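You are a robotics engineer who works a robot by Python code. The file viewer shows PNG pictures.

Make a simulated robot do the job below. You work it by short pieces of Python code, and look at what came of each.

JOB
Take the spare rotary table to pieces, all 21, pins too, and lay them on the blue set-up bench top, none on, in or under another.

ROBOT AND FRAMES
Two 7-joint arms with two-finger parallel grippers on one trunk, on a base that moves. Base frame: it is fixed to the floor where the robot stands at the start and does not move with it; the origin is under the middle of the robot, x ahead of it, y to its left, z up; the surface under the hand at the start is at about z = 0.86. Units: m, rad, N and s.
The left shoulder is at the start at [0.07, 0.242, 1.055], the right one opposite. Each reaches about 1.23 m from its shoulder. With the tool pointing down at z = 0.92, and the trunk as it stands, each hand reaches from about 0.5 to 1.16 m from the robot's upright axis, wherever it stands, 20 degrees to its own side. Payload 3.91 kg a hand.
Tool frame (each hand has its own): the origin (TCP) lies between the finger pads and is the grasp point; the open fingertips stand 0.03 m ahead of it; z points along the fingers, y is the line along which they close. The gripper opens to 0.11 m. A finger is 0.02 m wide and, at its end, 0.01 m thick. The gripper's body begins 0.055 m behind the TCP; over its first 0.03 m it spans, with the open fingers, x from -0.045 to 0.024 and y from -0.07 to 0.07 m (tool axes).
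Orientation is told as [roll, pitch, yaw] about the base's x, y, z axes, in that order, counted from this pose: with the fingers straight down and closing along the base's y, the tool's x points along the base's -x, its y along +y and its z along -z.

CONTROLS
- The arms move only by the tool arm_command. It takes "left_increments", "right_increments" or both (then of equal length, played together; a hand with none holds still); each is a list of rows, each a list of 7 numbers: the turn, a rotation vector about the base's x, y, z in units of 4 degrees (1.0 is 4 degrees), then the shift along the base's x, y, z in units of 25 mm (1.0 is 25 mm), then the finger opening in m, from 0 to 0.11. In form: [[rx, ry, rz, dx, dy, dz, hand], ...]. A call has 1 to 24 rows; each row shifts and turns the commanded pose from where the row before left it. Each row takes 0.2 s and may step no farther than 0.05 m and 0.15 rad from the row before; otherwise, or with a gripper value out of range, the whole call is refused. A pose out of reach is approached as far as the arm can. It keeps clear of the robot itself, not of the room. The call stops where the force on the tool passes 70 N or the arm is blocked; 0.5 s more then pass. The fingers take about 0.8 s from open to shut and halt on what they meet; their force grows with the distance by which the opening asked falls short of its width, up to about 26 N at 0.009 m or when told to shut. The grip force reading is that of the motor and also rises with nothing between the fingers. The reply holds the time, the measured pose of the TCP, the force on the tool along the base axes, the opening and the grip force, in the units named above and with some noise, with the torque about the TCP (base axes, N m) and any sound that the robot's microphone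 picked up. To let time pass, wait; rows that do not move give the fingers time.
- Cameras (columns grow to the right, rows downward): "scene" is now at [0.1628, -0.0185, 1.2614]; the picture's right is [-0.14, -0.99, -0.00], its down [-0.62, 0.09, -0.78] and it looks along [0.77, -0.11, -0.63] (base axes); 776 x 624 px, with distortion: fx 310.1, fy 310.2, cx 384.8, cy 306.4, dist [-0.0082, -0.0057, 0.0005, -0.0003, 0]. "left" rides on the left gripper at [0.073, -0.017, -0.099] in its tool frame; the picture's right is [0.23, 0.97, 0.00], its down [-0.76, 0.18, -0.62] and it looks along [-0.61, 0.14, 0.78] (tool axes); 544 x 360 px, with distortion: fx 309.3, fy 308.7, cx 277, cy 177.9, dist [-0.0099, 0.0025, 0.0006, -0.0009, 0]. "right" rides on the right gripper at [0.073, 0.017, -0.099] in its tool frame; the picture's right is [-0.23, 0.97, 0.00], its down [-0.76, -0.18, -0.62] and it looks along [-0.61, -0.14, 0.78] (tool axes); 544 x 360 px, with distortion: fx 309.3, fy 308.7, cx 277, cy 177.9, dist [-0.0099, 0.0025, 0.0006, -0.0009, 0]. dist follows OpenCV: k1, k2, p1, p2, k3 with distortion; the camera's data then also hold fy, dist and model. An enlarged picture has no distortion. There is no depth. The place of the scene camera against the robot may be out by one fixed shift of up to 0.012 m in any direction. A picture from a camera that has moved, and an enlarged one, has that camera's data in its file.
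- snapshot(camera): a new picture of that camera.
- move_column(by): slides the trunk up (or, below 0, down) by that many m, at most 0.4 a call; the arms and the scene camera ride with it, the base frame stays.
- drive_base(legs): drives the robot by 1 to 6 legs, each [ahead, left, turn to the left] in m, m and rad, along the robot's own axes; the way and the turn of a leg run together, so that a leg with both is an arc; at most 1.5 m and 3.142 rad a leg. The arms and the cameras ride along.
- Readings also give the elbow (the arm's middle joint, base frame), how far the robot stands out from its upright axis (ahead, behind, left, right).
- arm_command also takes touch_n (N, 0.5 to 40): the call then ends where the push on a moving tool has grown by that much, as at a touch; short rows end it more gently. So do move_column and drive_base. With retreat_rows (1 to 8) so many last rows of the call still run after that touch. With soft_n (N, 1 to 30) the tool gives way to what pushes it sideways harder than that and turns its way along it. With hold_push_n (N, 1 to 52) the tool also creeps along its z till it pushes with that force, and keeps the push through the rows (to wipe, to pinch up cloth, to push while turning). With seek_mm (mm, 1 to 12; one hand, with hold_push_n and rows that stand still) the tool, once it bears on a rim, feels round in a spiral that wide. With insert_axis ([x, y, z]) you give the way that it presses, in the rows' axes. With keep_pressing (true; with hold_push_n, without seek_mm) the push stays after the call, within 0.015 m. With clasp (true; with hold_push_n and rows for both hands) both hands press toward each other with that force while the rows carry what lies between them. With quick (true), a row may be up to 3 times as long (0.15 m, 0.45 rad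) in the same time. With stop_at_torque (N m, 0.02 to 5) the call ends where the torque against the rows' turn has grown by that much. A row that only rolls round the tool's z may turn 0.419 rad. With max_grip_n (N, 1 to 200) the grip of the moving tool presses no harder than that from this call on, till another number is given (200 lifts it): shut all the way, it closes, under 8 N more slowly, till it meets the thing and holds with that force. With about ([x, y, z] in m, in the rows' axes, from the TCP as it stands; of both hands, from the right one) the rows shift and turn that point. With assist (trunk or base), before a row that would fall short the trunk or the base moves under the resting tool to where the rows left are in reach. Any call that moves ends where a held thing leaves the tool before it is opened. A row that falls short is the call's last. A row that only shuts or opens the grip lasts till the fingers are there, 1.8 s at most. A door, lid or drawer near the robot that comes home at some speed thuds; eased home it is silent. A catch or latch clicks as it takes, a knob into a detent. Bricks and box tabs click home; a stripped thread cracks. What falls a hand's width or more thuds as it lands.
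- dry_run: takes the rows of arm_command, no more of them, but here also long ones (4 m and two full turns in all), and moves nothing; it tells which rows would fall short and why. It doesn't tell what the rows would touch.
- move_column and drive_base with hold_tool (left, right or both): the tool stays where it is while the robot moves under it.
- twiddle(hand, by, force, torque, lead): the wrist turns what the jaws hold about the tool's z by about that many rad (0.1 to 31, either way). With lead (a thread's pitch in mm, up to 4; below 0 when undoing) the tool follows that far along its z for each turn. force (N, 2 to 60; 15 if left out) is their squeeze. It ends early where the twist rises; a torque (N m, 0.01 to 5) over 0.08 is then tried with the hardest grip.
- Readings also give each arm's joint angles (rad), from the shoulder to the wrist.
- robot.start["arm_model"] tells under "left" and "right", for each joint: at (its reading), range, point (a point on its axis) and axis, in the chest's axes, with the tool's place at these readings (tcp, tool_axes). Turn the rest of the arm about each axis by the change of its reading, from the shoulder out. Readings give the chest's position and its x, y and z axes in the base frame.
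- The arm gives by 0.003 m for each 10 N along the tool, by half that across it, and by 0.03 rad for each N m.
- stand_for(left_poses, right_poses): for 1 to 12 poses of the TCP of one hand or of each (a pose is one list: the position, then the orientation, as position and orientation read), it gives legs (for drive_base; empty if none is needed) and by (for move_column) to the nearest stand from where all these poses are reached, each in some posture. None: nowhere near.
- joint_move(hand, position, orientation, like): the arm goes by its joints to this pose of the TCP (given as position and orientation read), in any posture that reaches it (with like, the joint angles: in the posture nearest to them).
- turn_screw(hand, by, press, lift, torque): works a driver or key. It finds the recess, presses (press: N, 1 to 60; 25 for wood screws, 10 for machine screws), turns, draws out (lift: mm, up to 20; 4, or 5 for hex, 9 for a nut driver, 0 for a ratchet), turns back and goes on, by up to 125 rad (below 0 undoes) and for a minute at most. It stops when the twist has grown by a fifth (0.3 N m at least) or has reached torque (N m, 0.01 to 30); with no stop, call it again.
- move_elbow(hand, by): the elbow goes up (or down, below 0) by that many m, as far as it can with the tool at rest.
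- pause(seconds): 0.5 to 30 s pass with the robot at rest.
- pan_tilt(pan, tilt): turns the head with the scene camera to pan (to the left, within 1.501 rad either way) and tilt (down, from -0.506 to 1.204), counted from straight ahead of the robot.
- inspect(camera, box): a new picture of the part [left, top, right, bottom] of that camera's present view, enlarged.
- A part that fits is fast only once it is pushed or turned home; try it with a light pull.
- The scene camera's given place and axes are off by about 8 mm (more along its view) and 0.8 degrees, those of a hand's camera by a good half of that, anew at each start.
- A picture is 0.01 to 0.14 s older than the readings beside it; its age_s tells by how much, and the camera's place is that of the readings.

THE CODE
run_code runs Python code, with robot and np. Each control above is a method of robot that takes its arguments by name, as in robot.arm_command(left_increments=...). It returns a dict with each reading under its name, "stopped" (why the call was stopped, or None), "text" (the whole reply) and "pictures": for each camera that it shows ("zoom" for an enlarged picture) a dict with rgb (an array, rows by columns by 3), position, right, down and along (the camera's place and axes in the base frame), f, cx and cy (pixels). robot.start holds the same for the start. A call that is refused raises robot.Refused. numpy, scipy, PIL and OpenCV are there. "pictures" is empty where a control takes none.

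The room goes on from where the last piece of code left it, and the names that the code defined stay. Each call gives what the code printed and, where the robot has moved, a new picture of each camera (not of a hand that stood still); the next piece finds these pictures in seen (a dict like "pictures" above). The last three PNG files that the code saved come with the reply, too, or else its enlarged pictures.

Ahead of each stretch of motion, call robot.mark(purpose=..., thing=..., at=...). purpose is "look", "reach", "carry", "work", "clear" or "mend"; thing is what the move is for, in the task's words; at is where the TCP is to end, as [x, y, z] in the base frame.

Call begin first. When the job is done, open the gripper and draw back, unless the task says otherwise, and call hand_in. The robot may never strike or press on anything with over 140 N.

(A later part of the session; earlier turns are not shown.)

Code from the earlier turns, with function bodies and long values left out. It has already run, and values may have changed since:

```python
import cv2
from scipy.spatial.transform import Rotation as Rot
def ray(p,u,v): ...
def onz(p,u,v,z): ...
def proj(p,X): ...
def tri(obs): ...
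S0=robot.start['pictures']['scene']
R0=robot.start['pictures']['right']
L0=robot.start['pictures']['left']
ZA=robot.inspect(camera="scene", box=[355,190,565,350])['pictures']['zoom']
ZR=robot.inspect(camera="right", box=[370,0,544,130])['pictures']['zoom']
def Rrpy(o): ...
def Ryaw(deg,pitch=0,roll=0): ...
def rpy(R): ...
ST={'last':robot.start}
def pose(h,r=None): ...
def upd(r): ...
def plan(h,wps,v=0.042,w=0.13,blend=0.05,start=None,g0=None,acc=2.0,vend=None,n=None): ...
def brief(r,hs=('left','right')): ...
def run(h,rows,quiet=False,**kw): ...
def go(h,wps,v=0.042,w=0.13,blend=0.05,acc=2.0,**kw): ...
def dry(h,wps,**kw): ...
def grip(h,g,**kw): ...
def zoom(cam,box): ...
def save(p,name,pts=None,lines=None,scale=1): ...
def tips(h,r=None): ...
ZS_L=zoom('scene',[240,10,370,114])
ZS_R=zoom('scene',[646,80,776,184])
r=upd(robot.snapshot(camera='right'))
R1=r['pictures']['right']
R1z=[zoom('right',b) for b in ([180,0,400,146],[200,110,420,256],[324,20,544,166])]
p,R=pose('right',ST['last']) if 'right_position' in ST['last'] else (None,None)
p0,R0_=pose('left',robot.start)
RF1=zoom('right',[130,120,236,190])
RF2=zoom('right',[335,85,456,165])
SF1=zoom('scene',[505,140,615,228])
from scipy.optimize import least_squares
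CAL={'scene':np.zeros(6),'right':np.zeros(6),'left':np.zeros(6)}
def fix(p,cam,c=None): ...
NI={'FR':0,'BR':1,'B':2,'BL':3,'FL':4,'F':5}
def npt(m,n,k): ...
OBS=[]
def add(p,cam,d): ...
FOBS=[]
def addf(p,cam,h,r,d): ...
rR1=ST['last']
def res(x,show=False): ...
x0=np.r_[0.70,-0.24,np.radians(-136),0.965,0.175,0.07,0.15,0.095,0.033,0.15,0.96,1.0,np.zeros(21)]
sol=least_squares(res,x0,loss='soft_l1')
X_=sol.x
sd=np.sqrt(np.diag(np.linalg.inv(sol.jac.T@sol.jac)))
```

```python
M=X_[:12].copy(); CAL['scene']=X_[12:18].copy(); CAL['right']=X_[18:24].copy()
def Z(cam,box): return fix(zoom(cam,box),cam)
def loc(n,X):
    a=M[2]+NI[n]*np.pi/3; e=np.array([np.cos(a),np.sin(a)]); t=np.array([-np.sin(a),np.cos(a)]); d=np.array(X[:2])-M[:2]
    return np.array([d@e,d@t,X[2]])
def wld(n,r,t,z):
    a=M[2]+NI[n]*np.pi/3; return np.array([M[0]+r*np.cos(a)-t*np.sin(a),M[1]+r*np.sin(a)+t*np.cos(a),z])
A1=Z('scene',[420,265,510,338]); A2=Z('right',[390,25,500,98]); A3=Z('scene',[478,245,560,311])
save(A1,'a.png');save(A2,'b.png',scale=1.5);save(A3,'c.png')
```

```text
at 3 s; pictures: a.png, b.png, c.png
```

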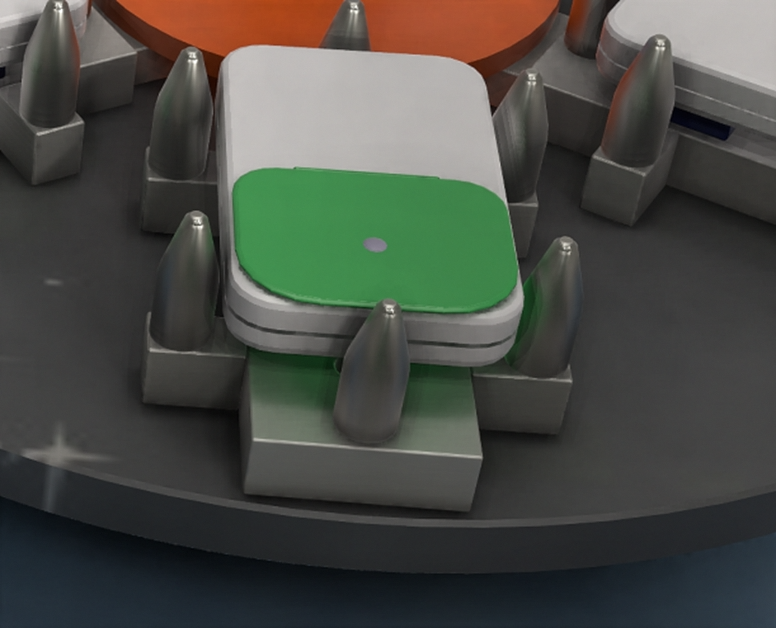

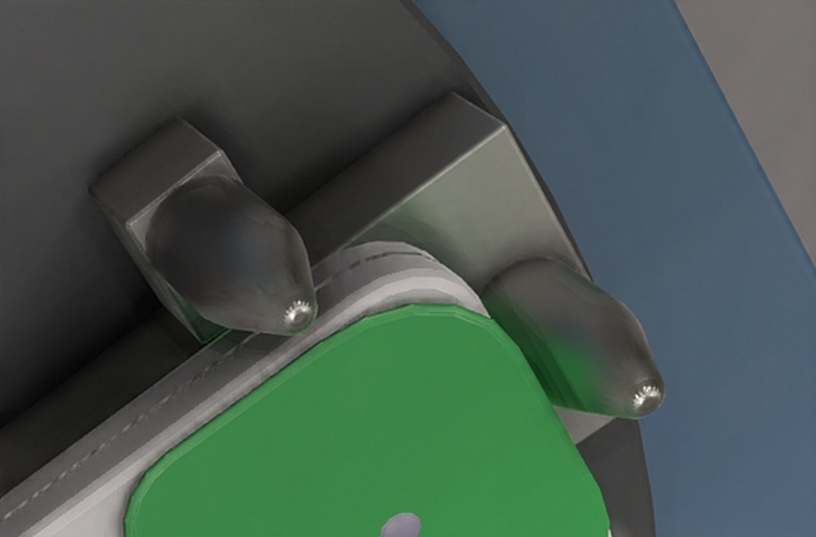

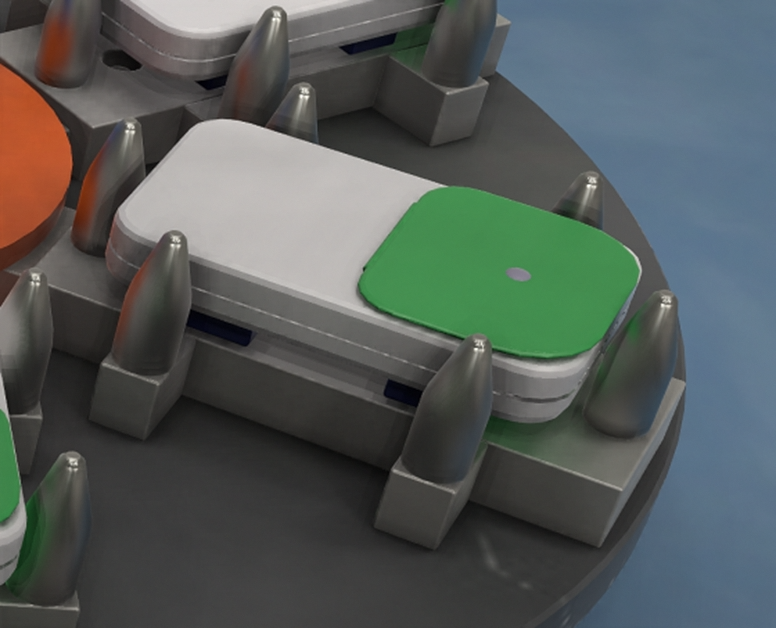

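```python
for nm,a,b in (('bar top',(481,457),(503/1.5,125/1.5)),('bar bottom',(471,511),(455/1.5,92/1.5)),('lug top',(572,376),(220/1.5,153/1.5)),('lug bot',(560,434),(180/1.5,118/1.5))):
    X,e=tri([(A1,*a),(A2,*b)]); print(nm,loc('F',X),e)
zt=0.922
for uv in [(252,439),(481,457)]: print(loc('F',onz(A1,*uv,zt)))
R1f=fix(R1,'right'); R0f=fix(R0,'right'); S0f=fix(S0,'scene')
Rz0=fix(R1z[0],'right')
for z in (0.944,):
  for uv in [(150,130),(185,262),(325,140),(347,255),(230,33),(270,310)]: print('wp edge',loc('FR',onz(Rz0,*uv,z)))
for z in (0.85,0.86,0.87):
    print(z,'scene near edge',[onz(S0f,*uv,z)[:2] for uv in [(177,342),(775,379),(291,205),(765,222)]])
    print('   right near edge',[onz(R1f,*uv,z)[:2] for uv in [(478,0),(543,135)]],'far',[onz(R0f,*uv,z)[:2] for uv in [(0,263),(215,266)]])
```

```text
bar top [0.1753 0.0205 0.9246] [3.7826723187069637e-05, 3.782672318709371e-05]
bar bottom [0.1759 0.0206 0.9118] [0.00030792694708042985, 0.000307926947080323]
lug top [0.1511 0.0396 0.9255] [0.00010886799653898458, 0.00010886799653900469]
lug bot [0.1517 0.0397 0.9117] [0.0003577399417891752, 0.000357739941789058]
[ 0.1723 -0.0206  0.922 ]
[0.1723 0.0212 0.922 ]
wp edge [0.1427 0.0271 0.944 ]
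wp edge [0.0978 0.0287 0.944 ]
wp edge [ 0.1272 -0.0249  0.944 ]
wp edge [ 0.0874 -0.0261  0.944 ]
wp edge [ 0.1631 -0.0033  0.944 ]
wp edge [0.0726 0.004  0.944 ]
0.85 scene near edge [array([0.5936, 0.2982]), array([ 0.3645, -0.6816]), array([1.2063, 0.1506]), array([ 0.867 , -1.3076])]
   right near edge [array([ 0.4596, -0.1789]), array([0.5119, 0.0227])] far [array([ 0.871 , -1.2057]), array([ 0.9857, -0.7578])]
0.86 scene near edge [array([0.5829, 0.2903]), array([ 0.3595, -0.6652]), array([1.1803, 0.1464]), array([ 0.8494, -1.2756])]
   right near edge [array([ 0.4613, -0.1847]), array([0.5121, 0.0108])] far [array([ 0.8607, -1.1884]), array([ 0.9725, -0.7515])]
0.87 scene near edge [array([0.5721, 0.2824]), array([ 0.3544, -0.6488]), array([1.1544, 0.1421]), array([ 0.8319, -1.2437])]
   right near edge [array([ 0.463 , -0.1905]), array([ 0.5122, -0.001 ])] far [array([ 0.8503, -1.171 ]), array([ 0.9593, -0.7452])]
at 3 s; pictures: none, as the robot has not moved
```

```python
BC=np.array([0.585,0.292]); BYAW=-13.2
BU=np.array([np.sin(np.radians(BYAW)),-np.cos(np.radians(BYAW))]); BV=np.array([np.cos(np.radians(BYAW)),np.sin(np.radians(BYAW))])
def bench(u,v,z): return np.r_[BC+u*BU+v*BV,z]
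def tob(X): d=np.array(X[:2])-BC; return np.array([d@BU,d@BV])
g=wld('FR',0.118,0.001,0.955); yaw=np.degrees(M[2])+180
print(g,yaw)
robot.mark(purpose='reach',thing='front-right workpiece of the rotary table',at=list(map(float,g)))
r=go('right',[(g+[0,0,0.06],Ryaw(yaw),0.078),(g,None,None)],v=0.03)
rR2=r; R2=zoom('right',[130,40,430,240]); R2full=robot.snapshot(camera='right')['pictures']['right']
```

```text
[ 0.5912 -0.3203  0.955 ] 44.765291648694784
right p [ 0.593  -0.3187  0.9531] rpy [ 0.2  0.2 44.6] F [-0.5, -0.3, 0.8] T [0.02, 0.01, -0.04] w 0.0779 gf 0.0
  t 5.1 stopped: None []
at 5 s; pictures: scene, right, 036_zoom.png
```

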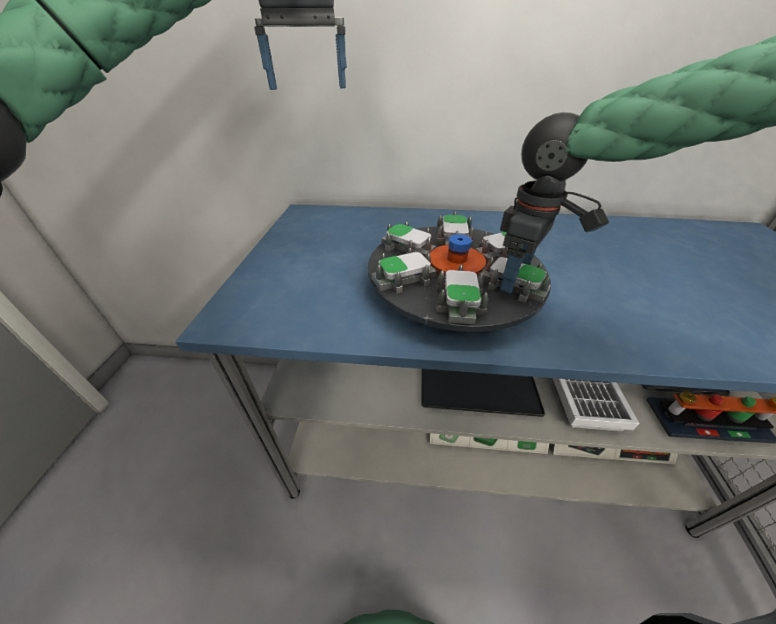

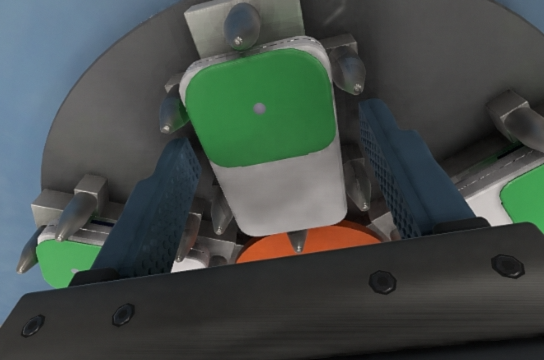

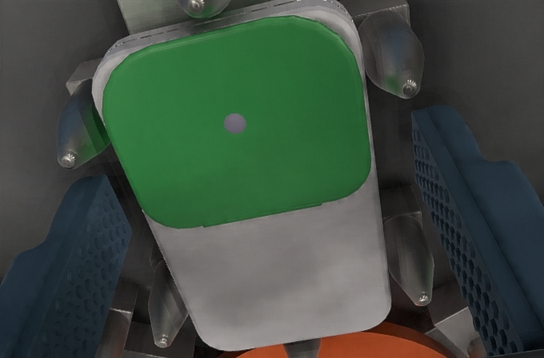

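```python
add(R2,'right',{'FR so+':(68,160),'FR so-':(410,88),'FR si+':(162,341),'FR si-':(423,298),'FR d':(234,124)})
add(R2full,'right',{'FR O':(238,39),'FR I':(299,251),'BR O':(20,271),'BR so-':(59,237)})
sol=least_squares(res,X_,loss='soft_l1'); X_=sol.x; res(X_,False)
sd=np.sqrt(np.diag(np.linalg.inv(sol.jac.T@sol.jac)))
print(X_[:12],np.degrees(X_[2]),'\n',sd[:12]); print(X_[12:18],X_[18:24],X_[30:],sd[18:24],sd[30:])
M=X_[:12].copy(); CAL['scene']=X_[12:18].copy(); CAL['right']=X_[18:24].copy()
robot.mark(purpose='reach',thing='front-right workpiece of the rotary table',at=list(map(float,g)))
r=grip('right',0.0)
robot.mark(purpose='carry',thing='front-right workpiece of the rotary table',at=list(map(float,g+[0,0,0.06])))
p,R=pose('right')
r=go('right',[(p+[0,0,0.035],None,None)],v=0.012,touch_n=12)
```

```text
[ 0.6744 -0.2363 -2.3614  0.9521  0.1691  0.0673  0.146   0.0903  0.0338  0.144   0.9472  0.9685] -135.2986884586184 
 [0.0005 0.0003 0.0015 0.0022 0.0004 0.0003 0.0003 0.0002 0.0001 0.0005 0.0023 0.0023]
[-0.0178  0.0008  0.005   0.0005  0.0081  0.003 ] [-0.0079  0.0103 -0.0028 -0.0001 -0.0033  0.0017] [ 0.0009 -0.0011 -0.0003] [0.0014 0.0015 0.0012 0.0003 0.0014 0.0017] [0.0002 0.0022 0.0002]
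right p [ 0.5929 -0.3192  0.9542] rpy [-0.1 -0.3 44.6] F [-0.8, 0.0, 2.4] T [-0.08, -0.02, -0.01] w 0.0531 gf 25.7
  t 6.5 stopped: None []
right p [ 0.5928 -0.3188  0.9897] rpy [ 0.1 -0.3 44.6] F [0.3, -0.1, -0.2] T [0.03, -0.02, -0.03] w 0.0531 gf 25.9
  t 8.4 stopped: None []
at 8 s; pictures: scene, right
```

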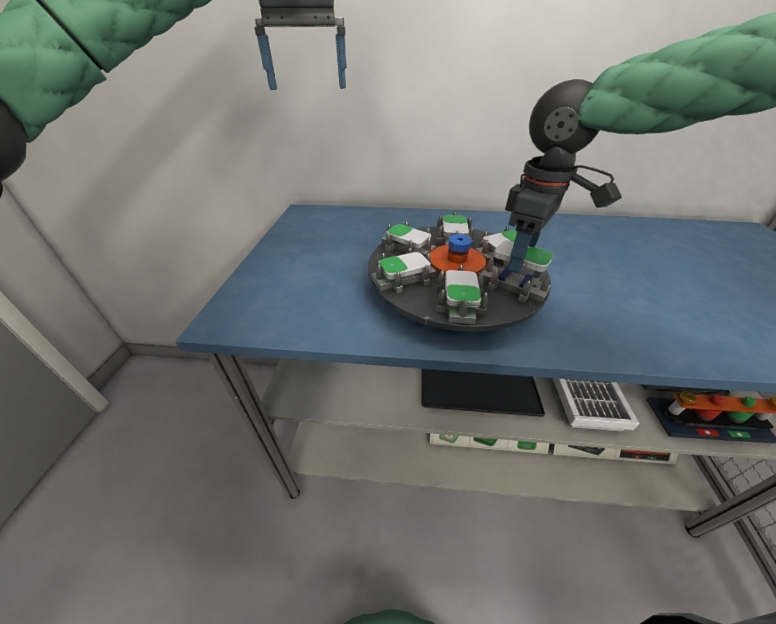

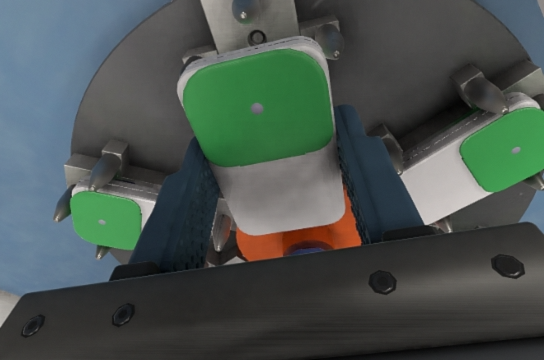

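```python
B1=Z('scene',[478,235,568,308]); B2=Z('right',[190,0,350,105]); B3=Z('scene',[150,190,450,390])
save(B1,'a.png');save(B2,'b.png',scale=1.5)
B4=Z('scene',[165,320,245,385]);B5=Z('scene',[690,350,770,415])
save(np.hstack([B4['rgb'],B5['rgb']]),'c.png')
```

```text
at 8 s; pictures: a.png, b.png, c.png
```

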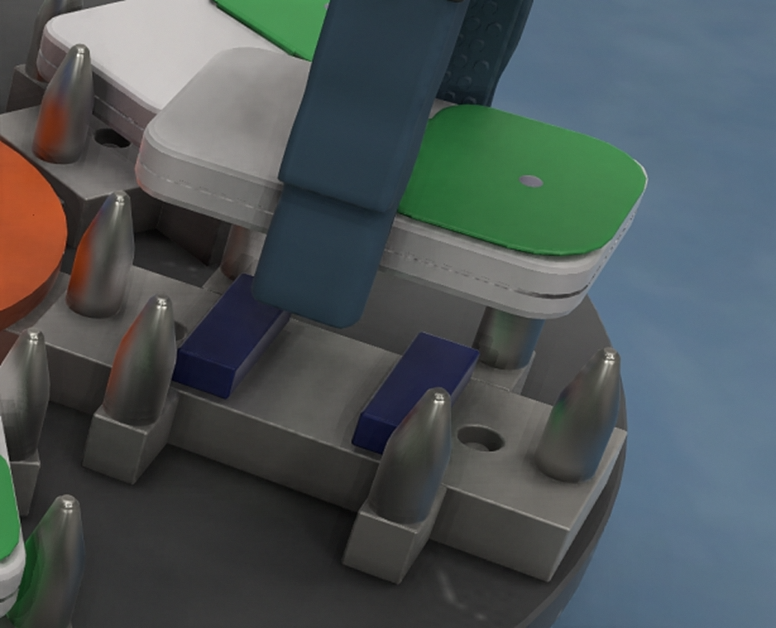

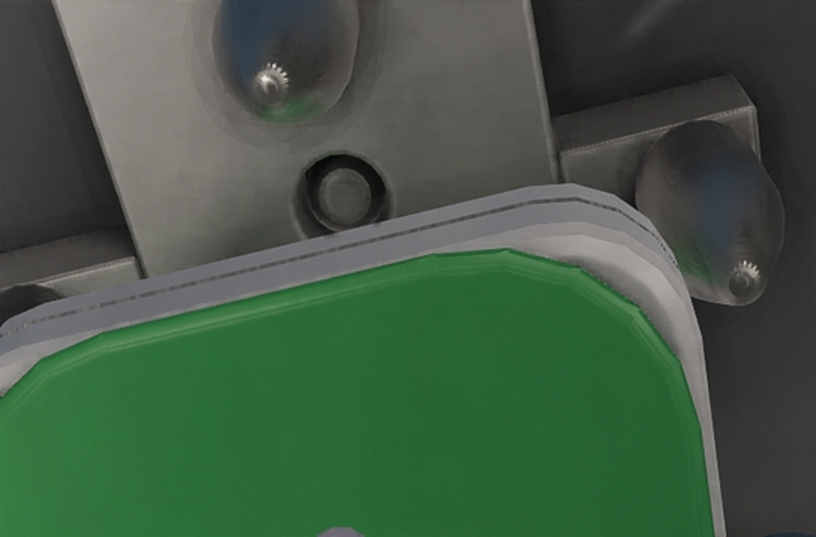

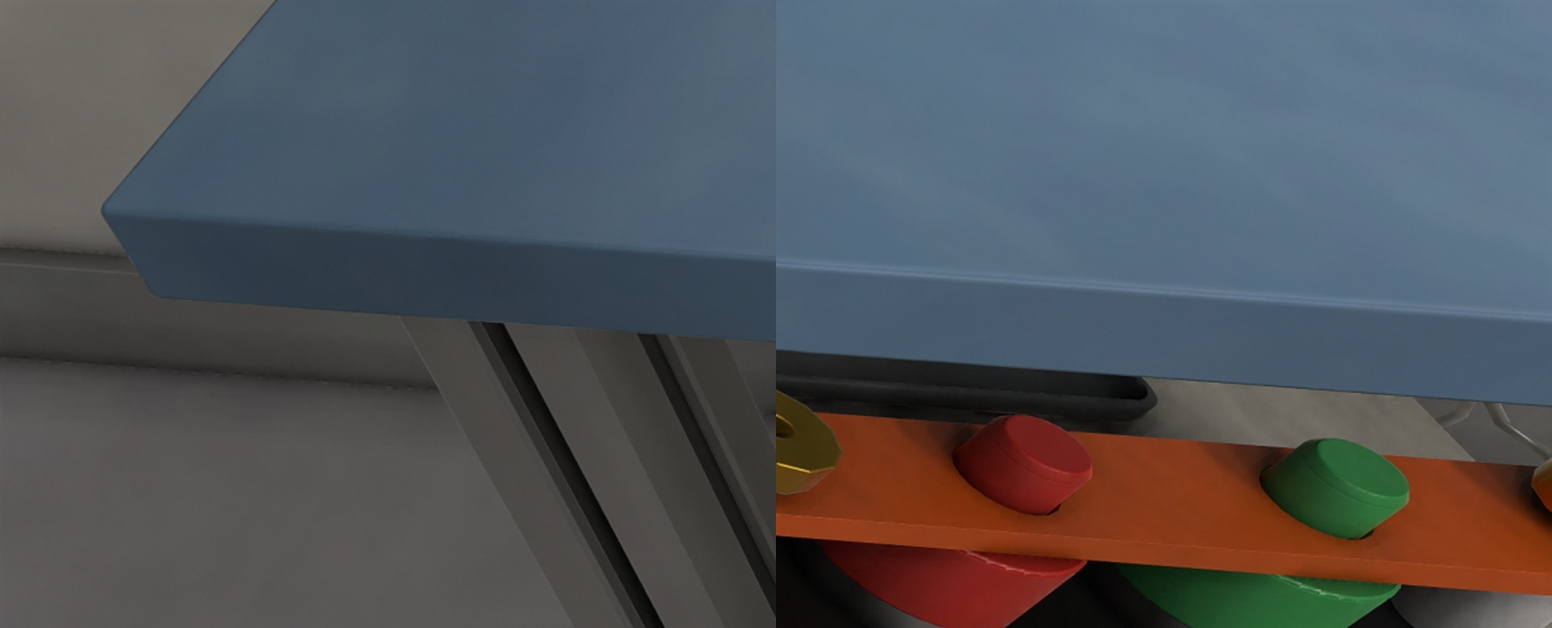

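```python
Rz2=fix(R1z[2],'right'); S0f=fix(S0,'scene'); R0f=fix(R0,'right')
for z in (0.85,0.855,0.86,0.865,0.87):
    a=onz(B4,106,211,z); b=onz(B5,775,320,z); d=(b-a)[:2]; d/=np.linalg.norm(d); nrm=np.array([-d[1],d[0]])
    print(z,a,np.degrees(np.arctan2(nrm[1],nrm[0])),[float((onz(Rz2,*uv,z)-a)[:2]@nrm) for uv in [(381,0),(543,333)]],
      'far scene',[round(float((onz(S0f,*uv,z)-a)[:2]@nrm),3) for uv in [(291,205),(765,222)]],'far right',[round(float((onz(R0f,*uv,z)-a)[:2]@nrm),3) for uv in [(0,263),(215,266)]])
print(loc('FR',onz(B2,343/1.5,197/1.5,0.9245)), loc('FR',onz(B1,481,438,0.9245)),loc('BR',onz(B1,112,138,0.9245)))
```

```text
0.85 [0.5944 0.3012 0.85  ] -13.671768916397323 [-0.011184197919865453, -0.006157457449093072] far scene [0.63, 0.643] far right [0.624, 0.63]
0.855 [0.5891 0.2972 0.855 ] -13.671768916397324 [-0.005480182708957597, -0.0005287797831805626] far scene [0.622, 0.635] far right [0.621, 0.627]
0.86 [0.5837 0.2933 0.86  ] -13.67176891639733 [0.00022383250195021662, 0.005099897882731843] far scene [0.614, 0.627] far right [0.619, 0.624]
0.865 [0.5783 0.2893 0.865 ] -13.671768916397331 [0.005927847712858097, 0.010728575548644365] far scene [0.606, 0.619] far right [0.616, 0.621]
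0.87 [0.573  0.2854 0.87  ] -13.671768916397326 [0.011631862923765985, 0.01635725321455686] far scene [0.598, 0.611] far right [0.613, 0.618]
[0.1523 0.0003 0.9245] [ 0.1523 -0.      0.9245] [ 0.0835 -0.0003  0.9245]
at 8 s; pictures: none, as the robot has not moved
```

```python
BC=np.array([0.585,0.294]); BYAW=-13.4
BU=np.array([np.sin(np.radians(BYAW)),-np.cos(np.radians(BYAW))]); BV=np.array([np.cos(np.radians(BYAW)),np.sin(np.radians(BYAW))])
t=bench(1.05,0.48,0.889); p,R=pose('right')
wps=[(p+[0,0,0.035],None,None),(np.r_[t[:2],1.0],Ryaw(BYAW),None),(t+[0,0,0.012],None,None)]
d=dry('right',wps,blend=[0.03,0.06])
if 'every row' in d['text']:
    robot.mark(purpose='carry',thing='front-right workpiece of the rotary table',at=list(map(float,t)))
    r=go('right',wps,blend=[0.03,0.06])
    p,R=pose('right')
    r=go('right',[(p-[0,0,0.02],None,None)],v=0.003,acc=0,touch_n=3)
    print(r['text'])
```

```text
18 every row is in reach
right p [ 0.8081 -0.8386  0.9013] rpy [  0.    0.3 -13.1] F [0.9, -0.2, -1.4] T [-0.01, 0.02, 0.02] w 0.0531 gf 26.1
  t 13.1 stopped: None []
right p [ 0.8074 -0.8386  0.8901] rpy [  0.    0.3 -13.1] F [-0.4, -1.4, 3.0] T [-0.02, -0.02, 0.0] w 0.0531 gf 25.2
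  t 14.7 stopped: stopped in row 6 (right hand): the force on the tool changed by as much as was asked; the commanded pose now lies on the row's line, as far along as the tool got []
time_s: 14.7
left_position: [0.8456, 0.0219, 1.2267]
left_orientation: [0.003, 0.001, 0.0]
left_force: [0.8, -0.2, -0.6]
left_wrist_torque: [0.01, -0.02, 0.05]
left_gripper_width: 0.1102
left_grip_force: 0.2
left_joint angles: [1.841, 0.344, -1.26, 1.299, -1.422, 2.014, -2.114]
left_elbow: [0.5691, 0.3932, 1.2056]
right_position: [0.8074, -0.8386, 0.8901]
right_orientation: [0.0, 0.005, -0.228]
right_force: [-0.4, -1.4, 3.0]
right_wrist_torque: [-0.02, -0.02, 0.0]
right_gripper_width: 0.0531
right_grip_force: 25.2
right_joint angles: [-0.906, 2.159, 0.38, 1.047, 2.204, -1.262, -0.023]
right_elbow: [0.3357, -0.685, 1.2195]
right joints allow a turn about the tool's z of: [3.316, -2.967]
trunk travel left (down, up): [-0.5, 0.44]
robot x, y, heading: [-0.0015, 0.0004, 0.001]
stands out: [0.909, 0.27, 0.482, 0.898]
chest position: [0.0107, -0.0037, 1.0543]
chest axes: [[0.9999, 0.0, -0.0102], [0.0, 1.0, 0.004], [0.0102, -0.004, 0.9999]]
head pan, tilt: [-0.14, 0.672]
stopped in row 6 (right hand): the force on the tool changed by as much as was asked; the commanded pose now lies on the row's line, as far along as the tool got
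at 15 s; pictures: scene, right
```

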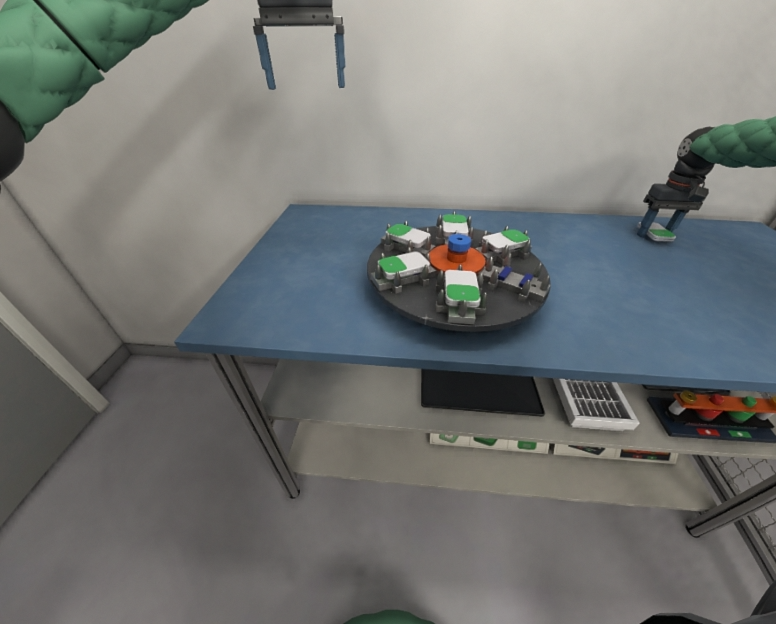

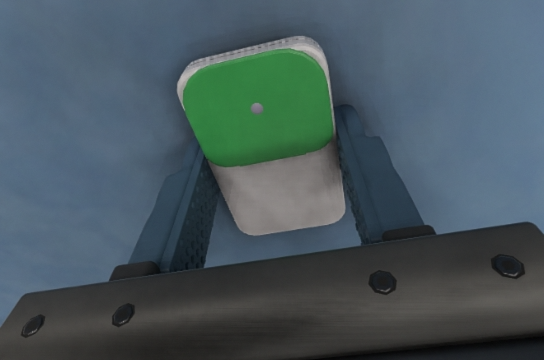

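```python
def dots(p):
    """grey dots on green lids"""
    im=np.array(p['rgb']).astype(int); gm=((im[...,1]>im[...,0]+30)&(im[...,1]>im[...,2]+20)).astype(np.uint8)
    gm=cv2.morphologyEx(gm,cv2.MORPH_OPEN,np.ones((2,2),np.uint8))
    n,lab,st,cen=cv2.connectedComponentsWithStats(1-gm,connectivity=4); out=[]
    for i in range(1,n):
        x,y,w,h,a=st[i]
        if 6<a<2500 and x>0 and y>0 and x+w<im.shape[1] and y+h<im.shape[0] and a>0.55*w*h and im[lab==i].mean()>70: out.append((cen[i],a))
    return out
Pa=Z('right',[200,70,320,150]); da=dots(Pa); print(da)
p,R=pose('right'); zdot=p[2]+(M[10]-0.9542); Xa=onz(Pa,*da[0][0],zdot)
robot.mark(purpose='clear',thing='front-right workpiece of the rotary table',at=list(map(float,p+[0,0,0.1])))
r=run('right',[[0,0,0,0,0,0.04,0.058],[0,0,0,0,0,0,0.076]])
Pb=Z('right',[200,70,320,150]); db=dots(Pb); print(db)
for dz in (0.004,0.006,0.008,0.01): print(dz,onz(Pb,*db[0][0],zdot-dz)-Xa)
print('dot above bench while held',zdot-0.861)
```

```text
[(array([259.0628, 173.5594]), np.int32(2197))]
right p [ 0.8075 -0.8384  0.8904] rpy [  0.1   0.3 -13.1] F [0.3, 0.0, -0.9] T [0.01, -0.01, 0.03] w 0.0765 gf 0.0
  t 15.4 stopped: None []
[(array([262.2432, 124.9713]), np.int32(1986))]
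0.004 [-0.002   0.0013 -0.004 ]
0.006 [-0.0012  0.0008 -0.006 ]
0.008 [-0.0005  0.0003 -0.008 ]
0.01 [ 0.0003 -0.0002 -0.01  ]
dot above bench while held 0.02208177625519081
at 15 s; pictures: scene, right, 051_zoom.png, 053_zoom.png
```

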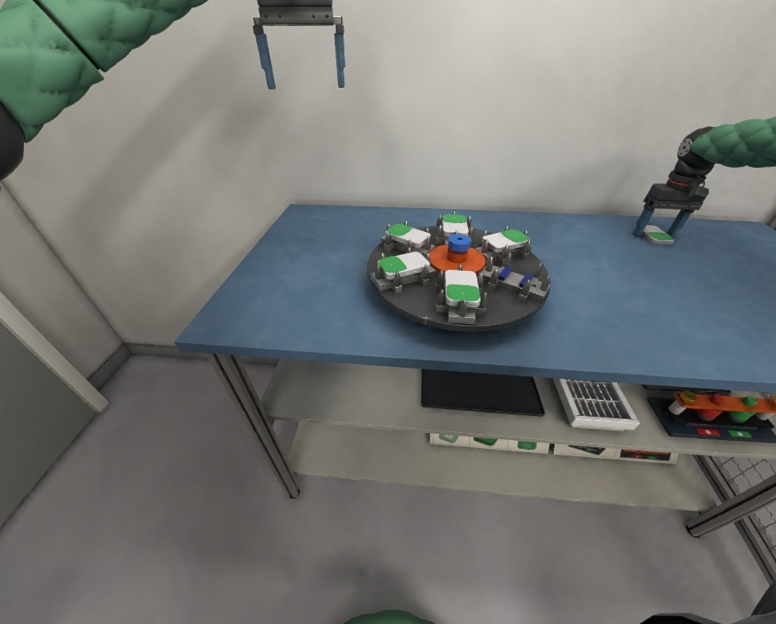

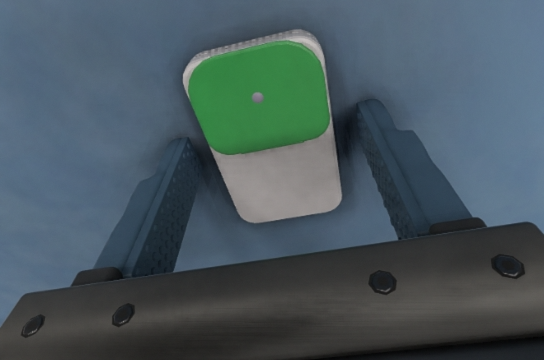

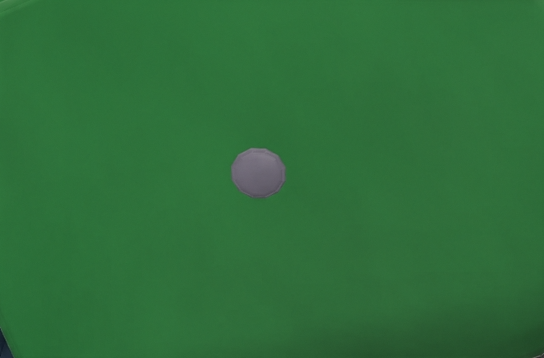

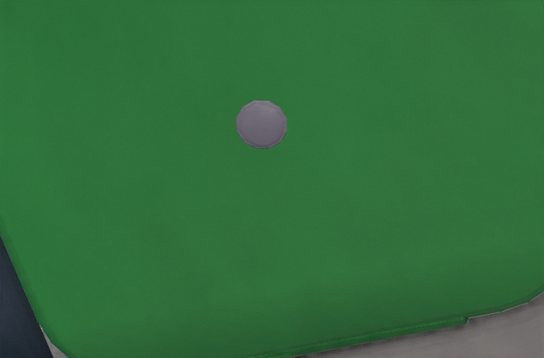

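```python
NAME={'FR':'front-right','BR':'back-right','B':'back','BL':'back-left','FL':'front-left','F':'front'}
def nyaw(n,ref=0):
    a=np.degrees(M[2])+60*NI[n]; return (a-ref+90)%180-90+ref
def L3(x): return [float(v) for v in x]
KEYS=['O','I','so+','so-','si+','si-']
def overlay(cam,name,scale=2,extra=None):
    p=fix(robot.snapshot(camera=cam)['pictures'][cam],cam)
    pts=[npt(M,n,k) for n in NI for k in KEYS+['d']]+[npt(M,'F','K')]
    if extra is not None: pts=list(extra)
    pts=[X for X in pts if (X-p['position'])@p['along']>0.03]
    save(p,name,np.array(pts),scale=scale); return p
n='BR'; g=wld(n,0.118,0,0.9645); p,R=pose('right')
wps=[(np.r_[p[:2],1.0],None,None),(np.r_[g[:2],1.06],Ryaw(nyaw(n)),0.078),(g+[0,0,0.035],None,None)]
d=dry('right',wps,blend=[0.06,0.04])
if 'every row' in d['text']:
    robot.mark(purpose='reach',thing='back-right workpiece of the rotary table',at=L3(g))
    r=go('right',wps,blend=[0.06,0.04]); print(g)
    P=overlay('right','a.png')
```

```text
18 every row is in reach
right p [ 0.7036 -0.3519  1.0015] rpy [ -0.2  -0.1 -75.1] F [0.5, -0.5, 0.3] T [-0.01, -0.01, 0.01] w 0.0773 gf 0.0
  t 20.2 stopped: None []
[ 0.7044 -0.3504  0.9645]
at 20 s; pictures: scene, right, a.png
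```

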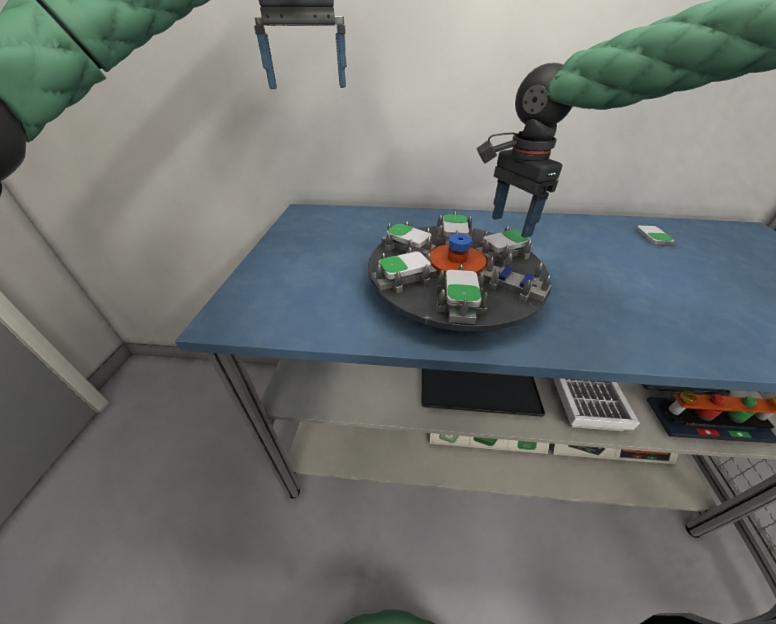

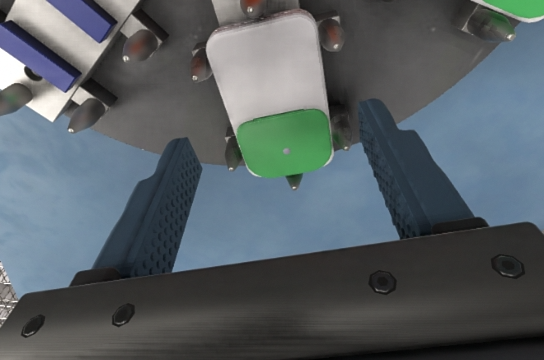

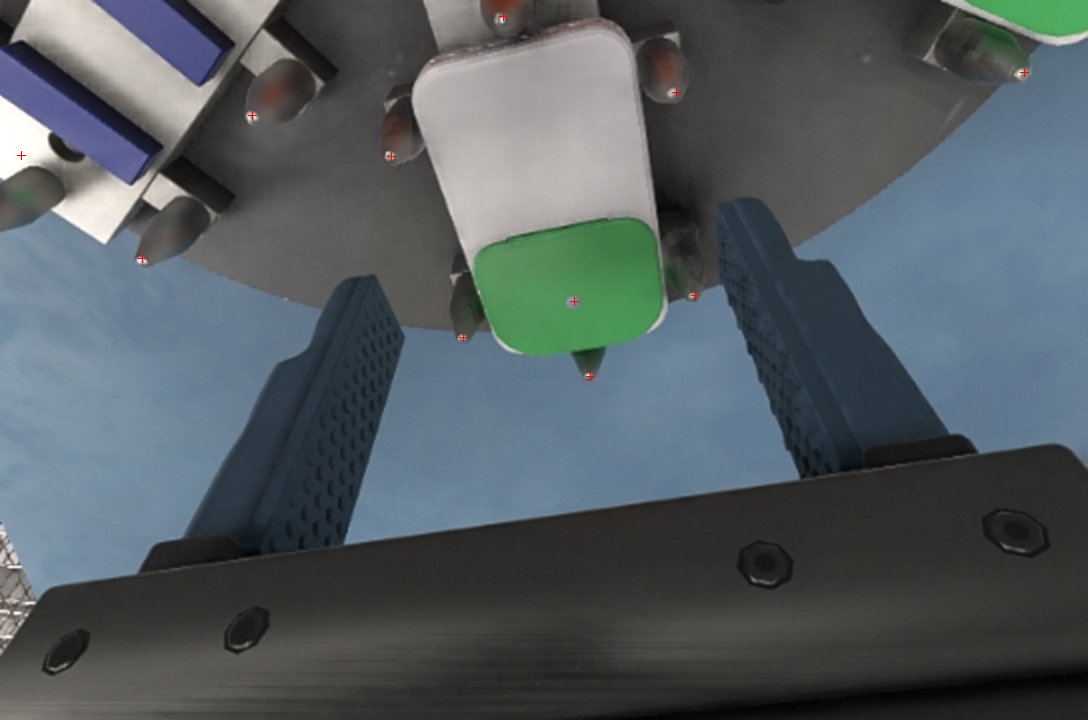

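```python
ZB=0.861
def fz(r,h): return r[h+'_force'][2]
def place(h,t,R,name,zc,blend=(0.03,0.06),pre=0.007,touch=3,via=None,v=0.042):
    """carry from here (straight up first) to t, and touch down"""
    p,_=pose(h)
    wps=[(np.r_[p[:2],zc],None,None)]+(via or [])+[(np.r_[t[:2],max(zc-0.02,t[2]+0.08)],R,None),(t+[0,0,pre],None,None)]
    bl=[blend[0]]+[0.08]*len(via or [])+[blend[1]]
    d=dry(h,wps,blend=bl)
    if 'every row' not in d['text']: raise RuntimeError('reach')
    robot.mark(purpose='carry',thing=name,at=L3(t))
    r=go(h,wps,blend=bl,v=v)
    if r['stopped']: raise RuntimeError(r['stopped'])
    p,_=pose(h)
    return go(h,[(np.r_[p[:2],t[2]-0.006],None,None)],v=0.003,acc=0,touch_n=touch)
def pick_wp(h,n):
    g=wld(n,0.118,0,0.9645)
    robot.mark(purpose='reach',thing=NAME[n]+' workpiece of the rotary table',at=L3(g))
    r=go(h,[(g,Ryaw(nyaw(n)),None)],v=0.02)
    if r['stopped']: raise RuntimeError(r['stopped'])
    r=grip(h,0.0)
    if not 0.05<r[h+'_gripper_width']<0.057: raise RuntimeError('width')
pick_wp('right','BR')
r=place('right',bench(0.95,0.48,0.8915),Ryaw(BYAW),'back-right workpiece of the rotary table',1.03)
```

```text
right p [ 0.7052 -0.3494  0.964 ] rpy [ -0.3  -0.1 -75.6] F [0.7, 0.0, 0.2] T [0.01, 0.02, 0.01] w 0.0773 gf 0.1
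  t 21.4 stopped: None []
right p [ 0.7053 -0.3496  0.9645] rpy [ -0.2   0.2 -75.5] F [-1.0, -1.0, 0.3] T [0.0, 0.04, 0.01] w 0.0534 gf 26.4
  t 22.9 stopped: None []
16 every row is in reach
right p [ 0.8339 -0.741   0.8957] rpy [  0.5  -0.2 -13.5] F [0.7, 0.5, -0.7] T [-0.03, -0.02, -0.02] w 0.0534 gf 25.9
  t 26.6 stopped: None []
right p [ 0.833  -0.74    0.8923] rpy [  0.5  -0.1 -13.6] F [-0.1, 0.3, 1.2] T [-0.03, 0.1, -0.05] w 0.0534 gf 26.5
  t 27.8 stopped: stopped in row 4 (right hand): the force on the tool changed by as much as was asked; the commanded pose now lies on the row's line, as far along as the tool got []
at 28 s; pictures: scene, right
```

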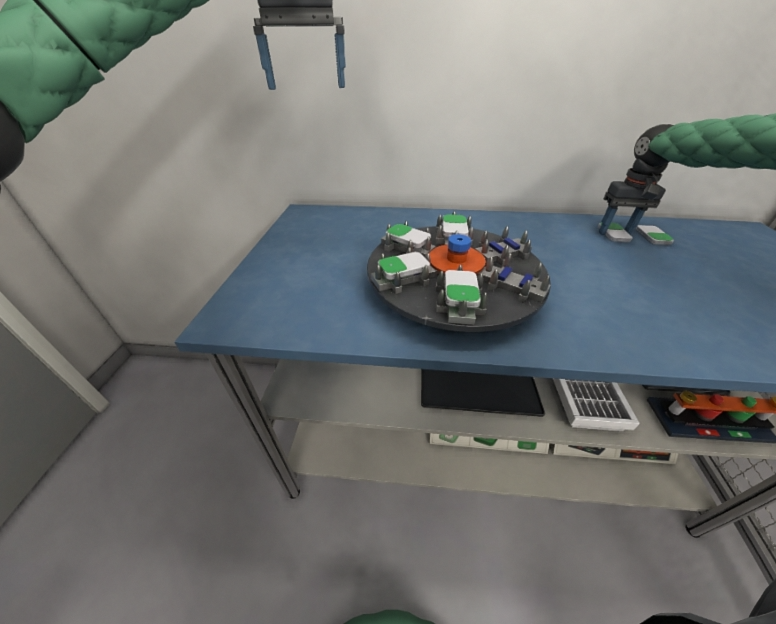

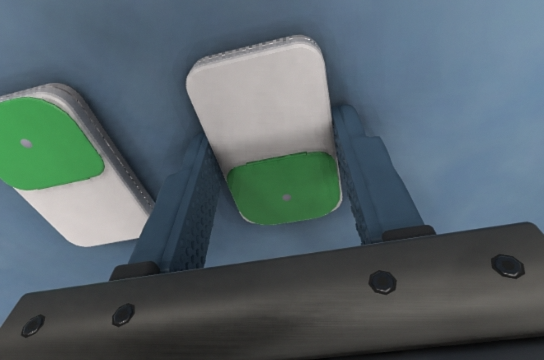

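```python
def release(h,name,w=0.076):
    p,_=pose(h); robot.mark(purpose='clear',thing=name,at=L3(p+[0,0,0.08]))
    return run(h,[[0,0,0,0,0,0,w]],quiet=True)
def approach(h,g,R,w,name,zc=1.05,pre=0.035,zup=1.0,via=None):
    p,_=pose(h)
    wps=([(np.r_[p[:2],zup],None,None)] if p[2]<zup-0.01 else [])+(via or [])+[(np.r_[g[:2],zc],R,w),(g+[0,0,pre],None,None)]
    bl=[0.06]*(len(wps)-2)+[0.04]
    d=dry(h,wps,blend=bl)
    if 'every row' not in d['text']: raise RuntimeError('reach')
    robot.mark(purpose='reach',thing=name,at=L3(g))
    r=go(h,wps,blend=bl)
    if r['stopped']: raise RuntimeError(r['stopped'])
    return r
release('right','back-right workpiece of the rotary table')
approach('right',wld('B',0.118,0,0.9645),Ryaw(nyaw('B')),0.078,'back workpiece of the rotary table')
P=overlay('right','a.png')
```

```text
17 every row is in reach
right p [ 0.7869 -0.2671  1.    ] rpy [ -0.3  -0.1 -15.3] F [-0.4, 0.2, 0.0] T [0.0, 0.02, 0.03] w 0.0771 gf 0.0
  t 32.5 stopped: None []
at 33 s; pictures: scene, right, a.png
```

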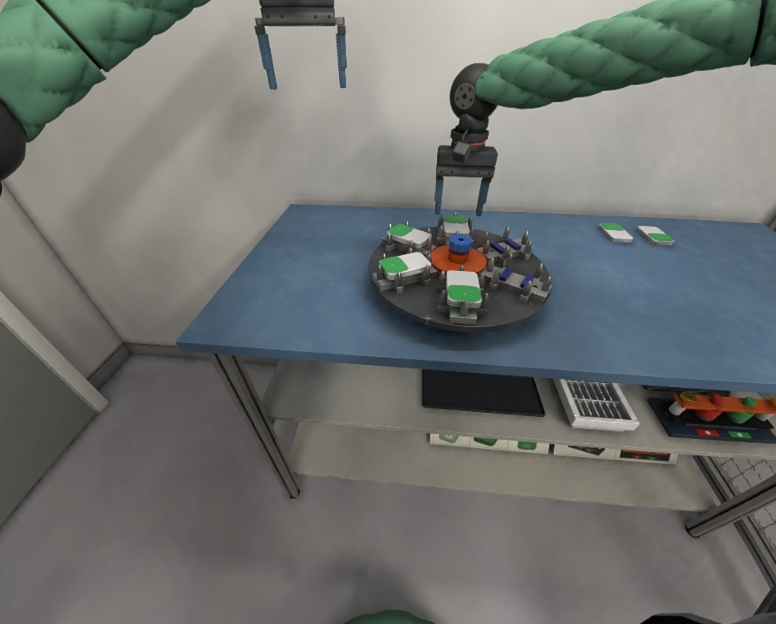

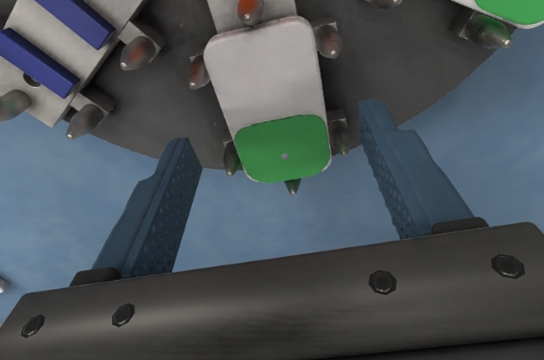

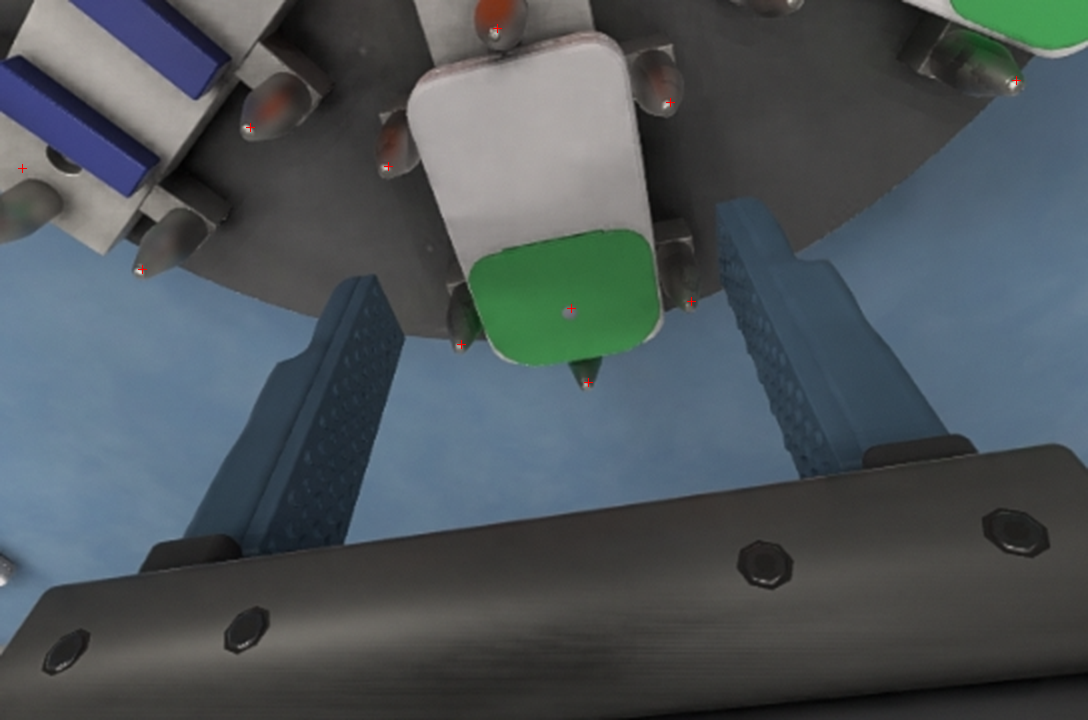

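```python
pick_wp('right','B')
r=place('right',bench(0.85,0.48,0.8915),Ryaw(BYAW),'back workpiece of the rotary table',1.03)
C1=Z('scene',[425,205,535,295]); save(C1,'a.png')
C2=Z('scene',[436,228,482,266]); save(C2,'b.png')
```

```text
right p [ 0.7885 -0.2678  0.9641] rpy [  0.3  -0.2 -15.4] F [0.1, 0.7, 0.0] T [0.03, -0.02, -0.01] w 0.0771 gf 0.2
  t 33.7 stopped: None []
right p [ 0.7886 -0.2674  0.9644] rpy [  0.6  -0.1 -15.4] F [-0.2, 0.1, -0.3] T [0.01, 0.02, -0.03] w 0.0535 gf 26.1
  t 34.8 stopped: None []
15 every row is in reach
right p [ 0.8557 -0.6455  0.8984] rpy [ -0.3  -0.2 -13.3] F [0.6, 0.0, -0.3] T [-0.01, -0.01, 0.04] w 0.0535 gf 25.9
  t 38.3 stopped: None []
right p [ 0.8563 -0.644   0.8916] rpy [ -0.2  -0.3 -13.3] F [0.8, 0.7, 1.6] T [-0.01, -0.03, -0.04] w 0.0535 gf 25.9
  t 39.8 stopped: stopped in row 5 (right hand): the force on the tool changed by as much as was asked; the commanded pose now lies on the row's line, as far along as the tool got []
at 40 s; pictures: scene, right, a.png, b.png
```

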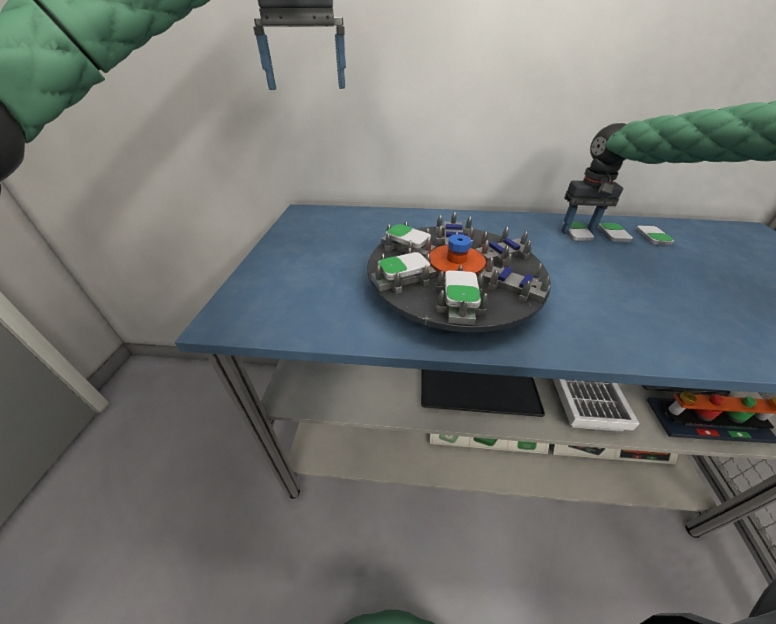

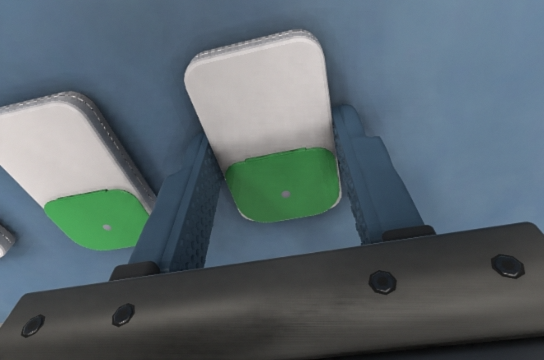

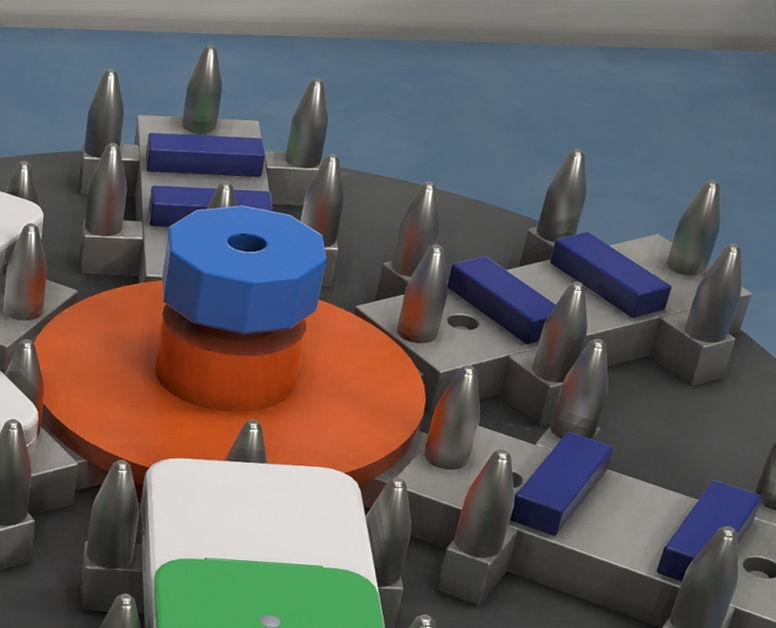

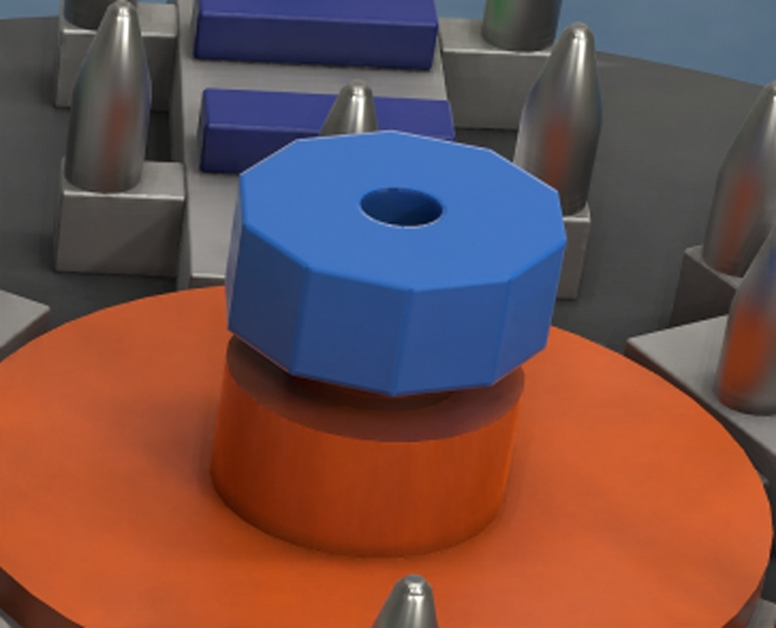

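```python
release('right','back workpiece of the rotary table')
n='BL'; g=wld(n,0.118,0,0.9645)
approach('left',g,Ryaw(nyaw(n)),0.078,'back-left workpiece of the rotary table',zc=1.09,pre=0.05)
rL1=ST['last']
L1=robot.snapshot(camera='left')['pictures']['left']
P=overlay('left','a.png',extra=[npt(M,n,k) for n in NI for k in KEYS+['d']]+list(tips('left')[::2]))
```

```text
10 every row is in reach
left p [ 0.7568 -0.1518  1.0146] rpy [ 0.1  0.2 44.8] F [0.3, 0.3, 0.3] T [0.04, -0.01, 0.0] w 0.0783 gf 0.1
  t 44.1 stopped: None []
at 44 s; pictures: scene, right, left, a.png
```

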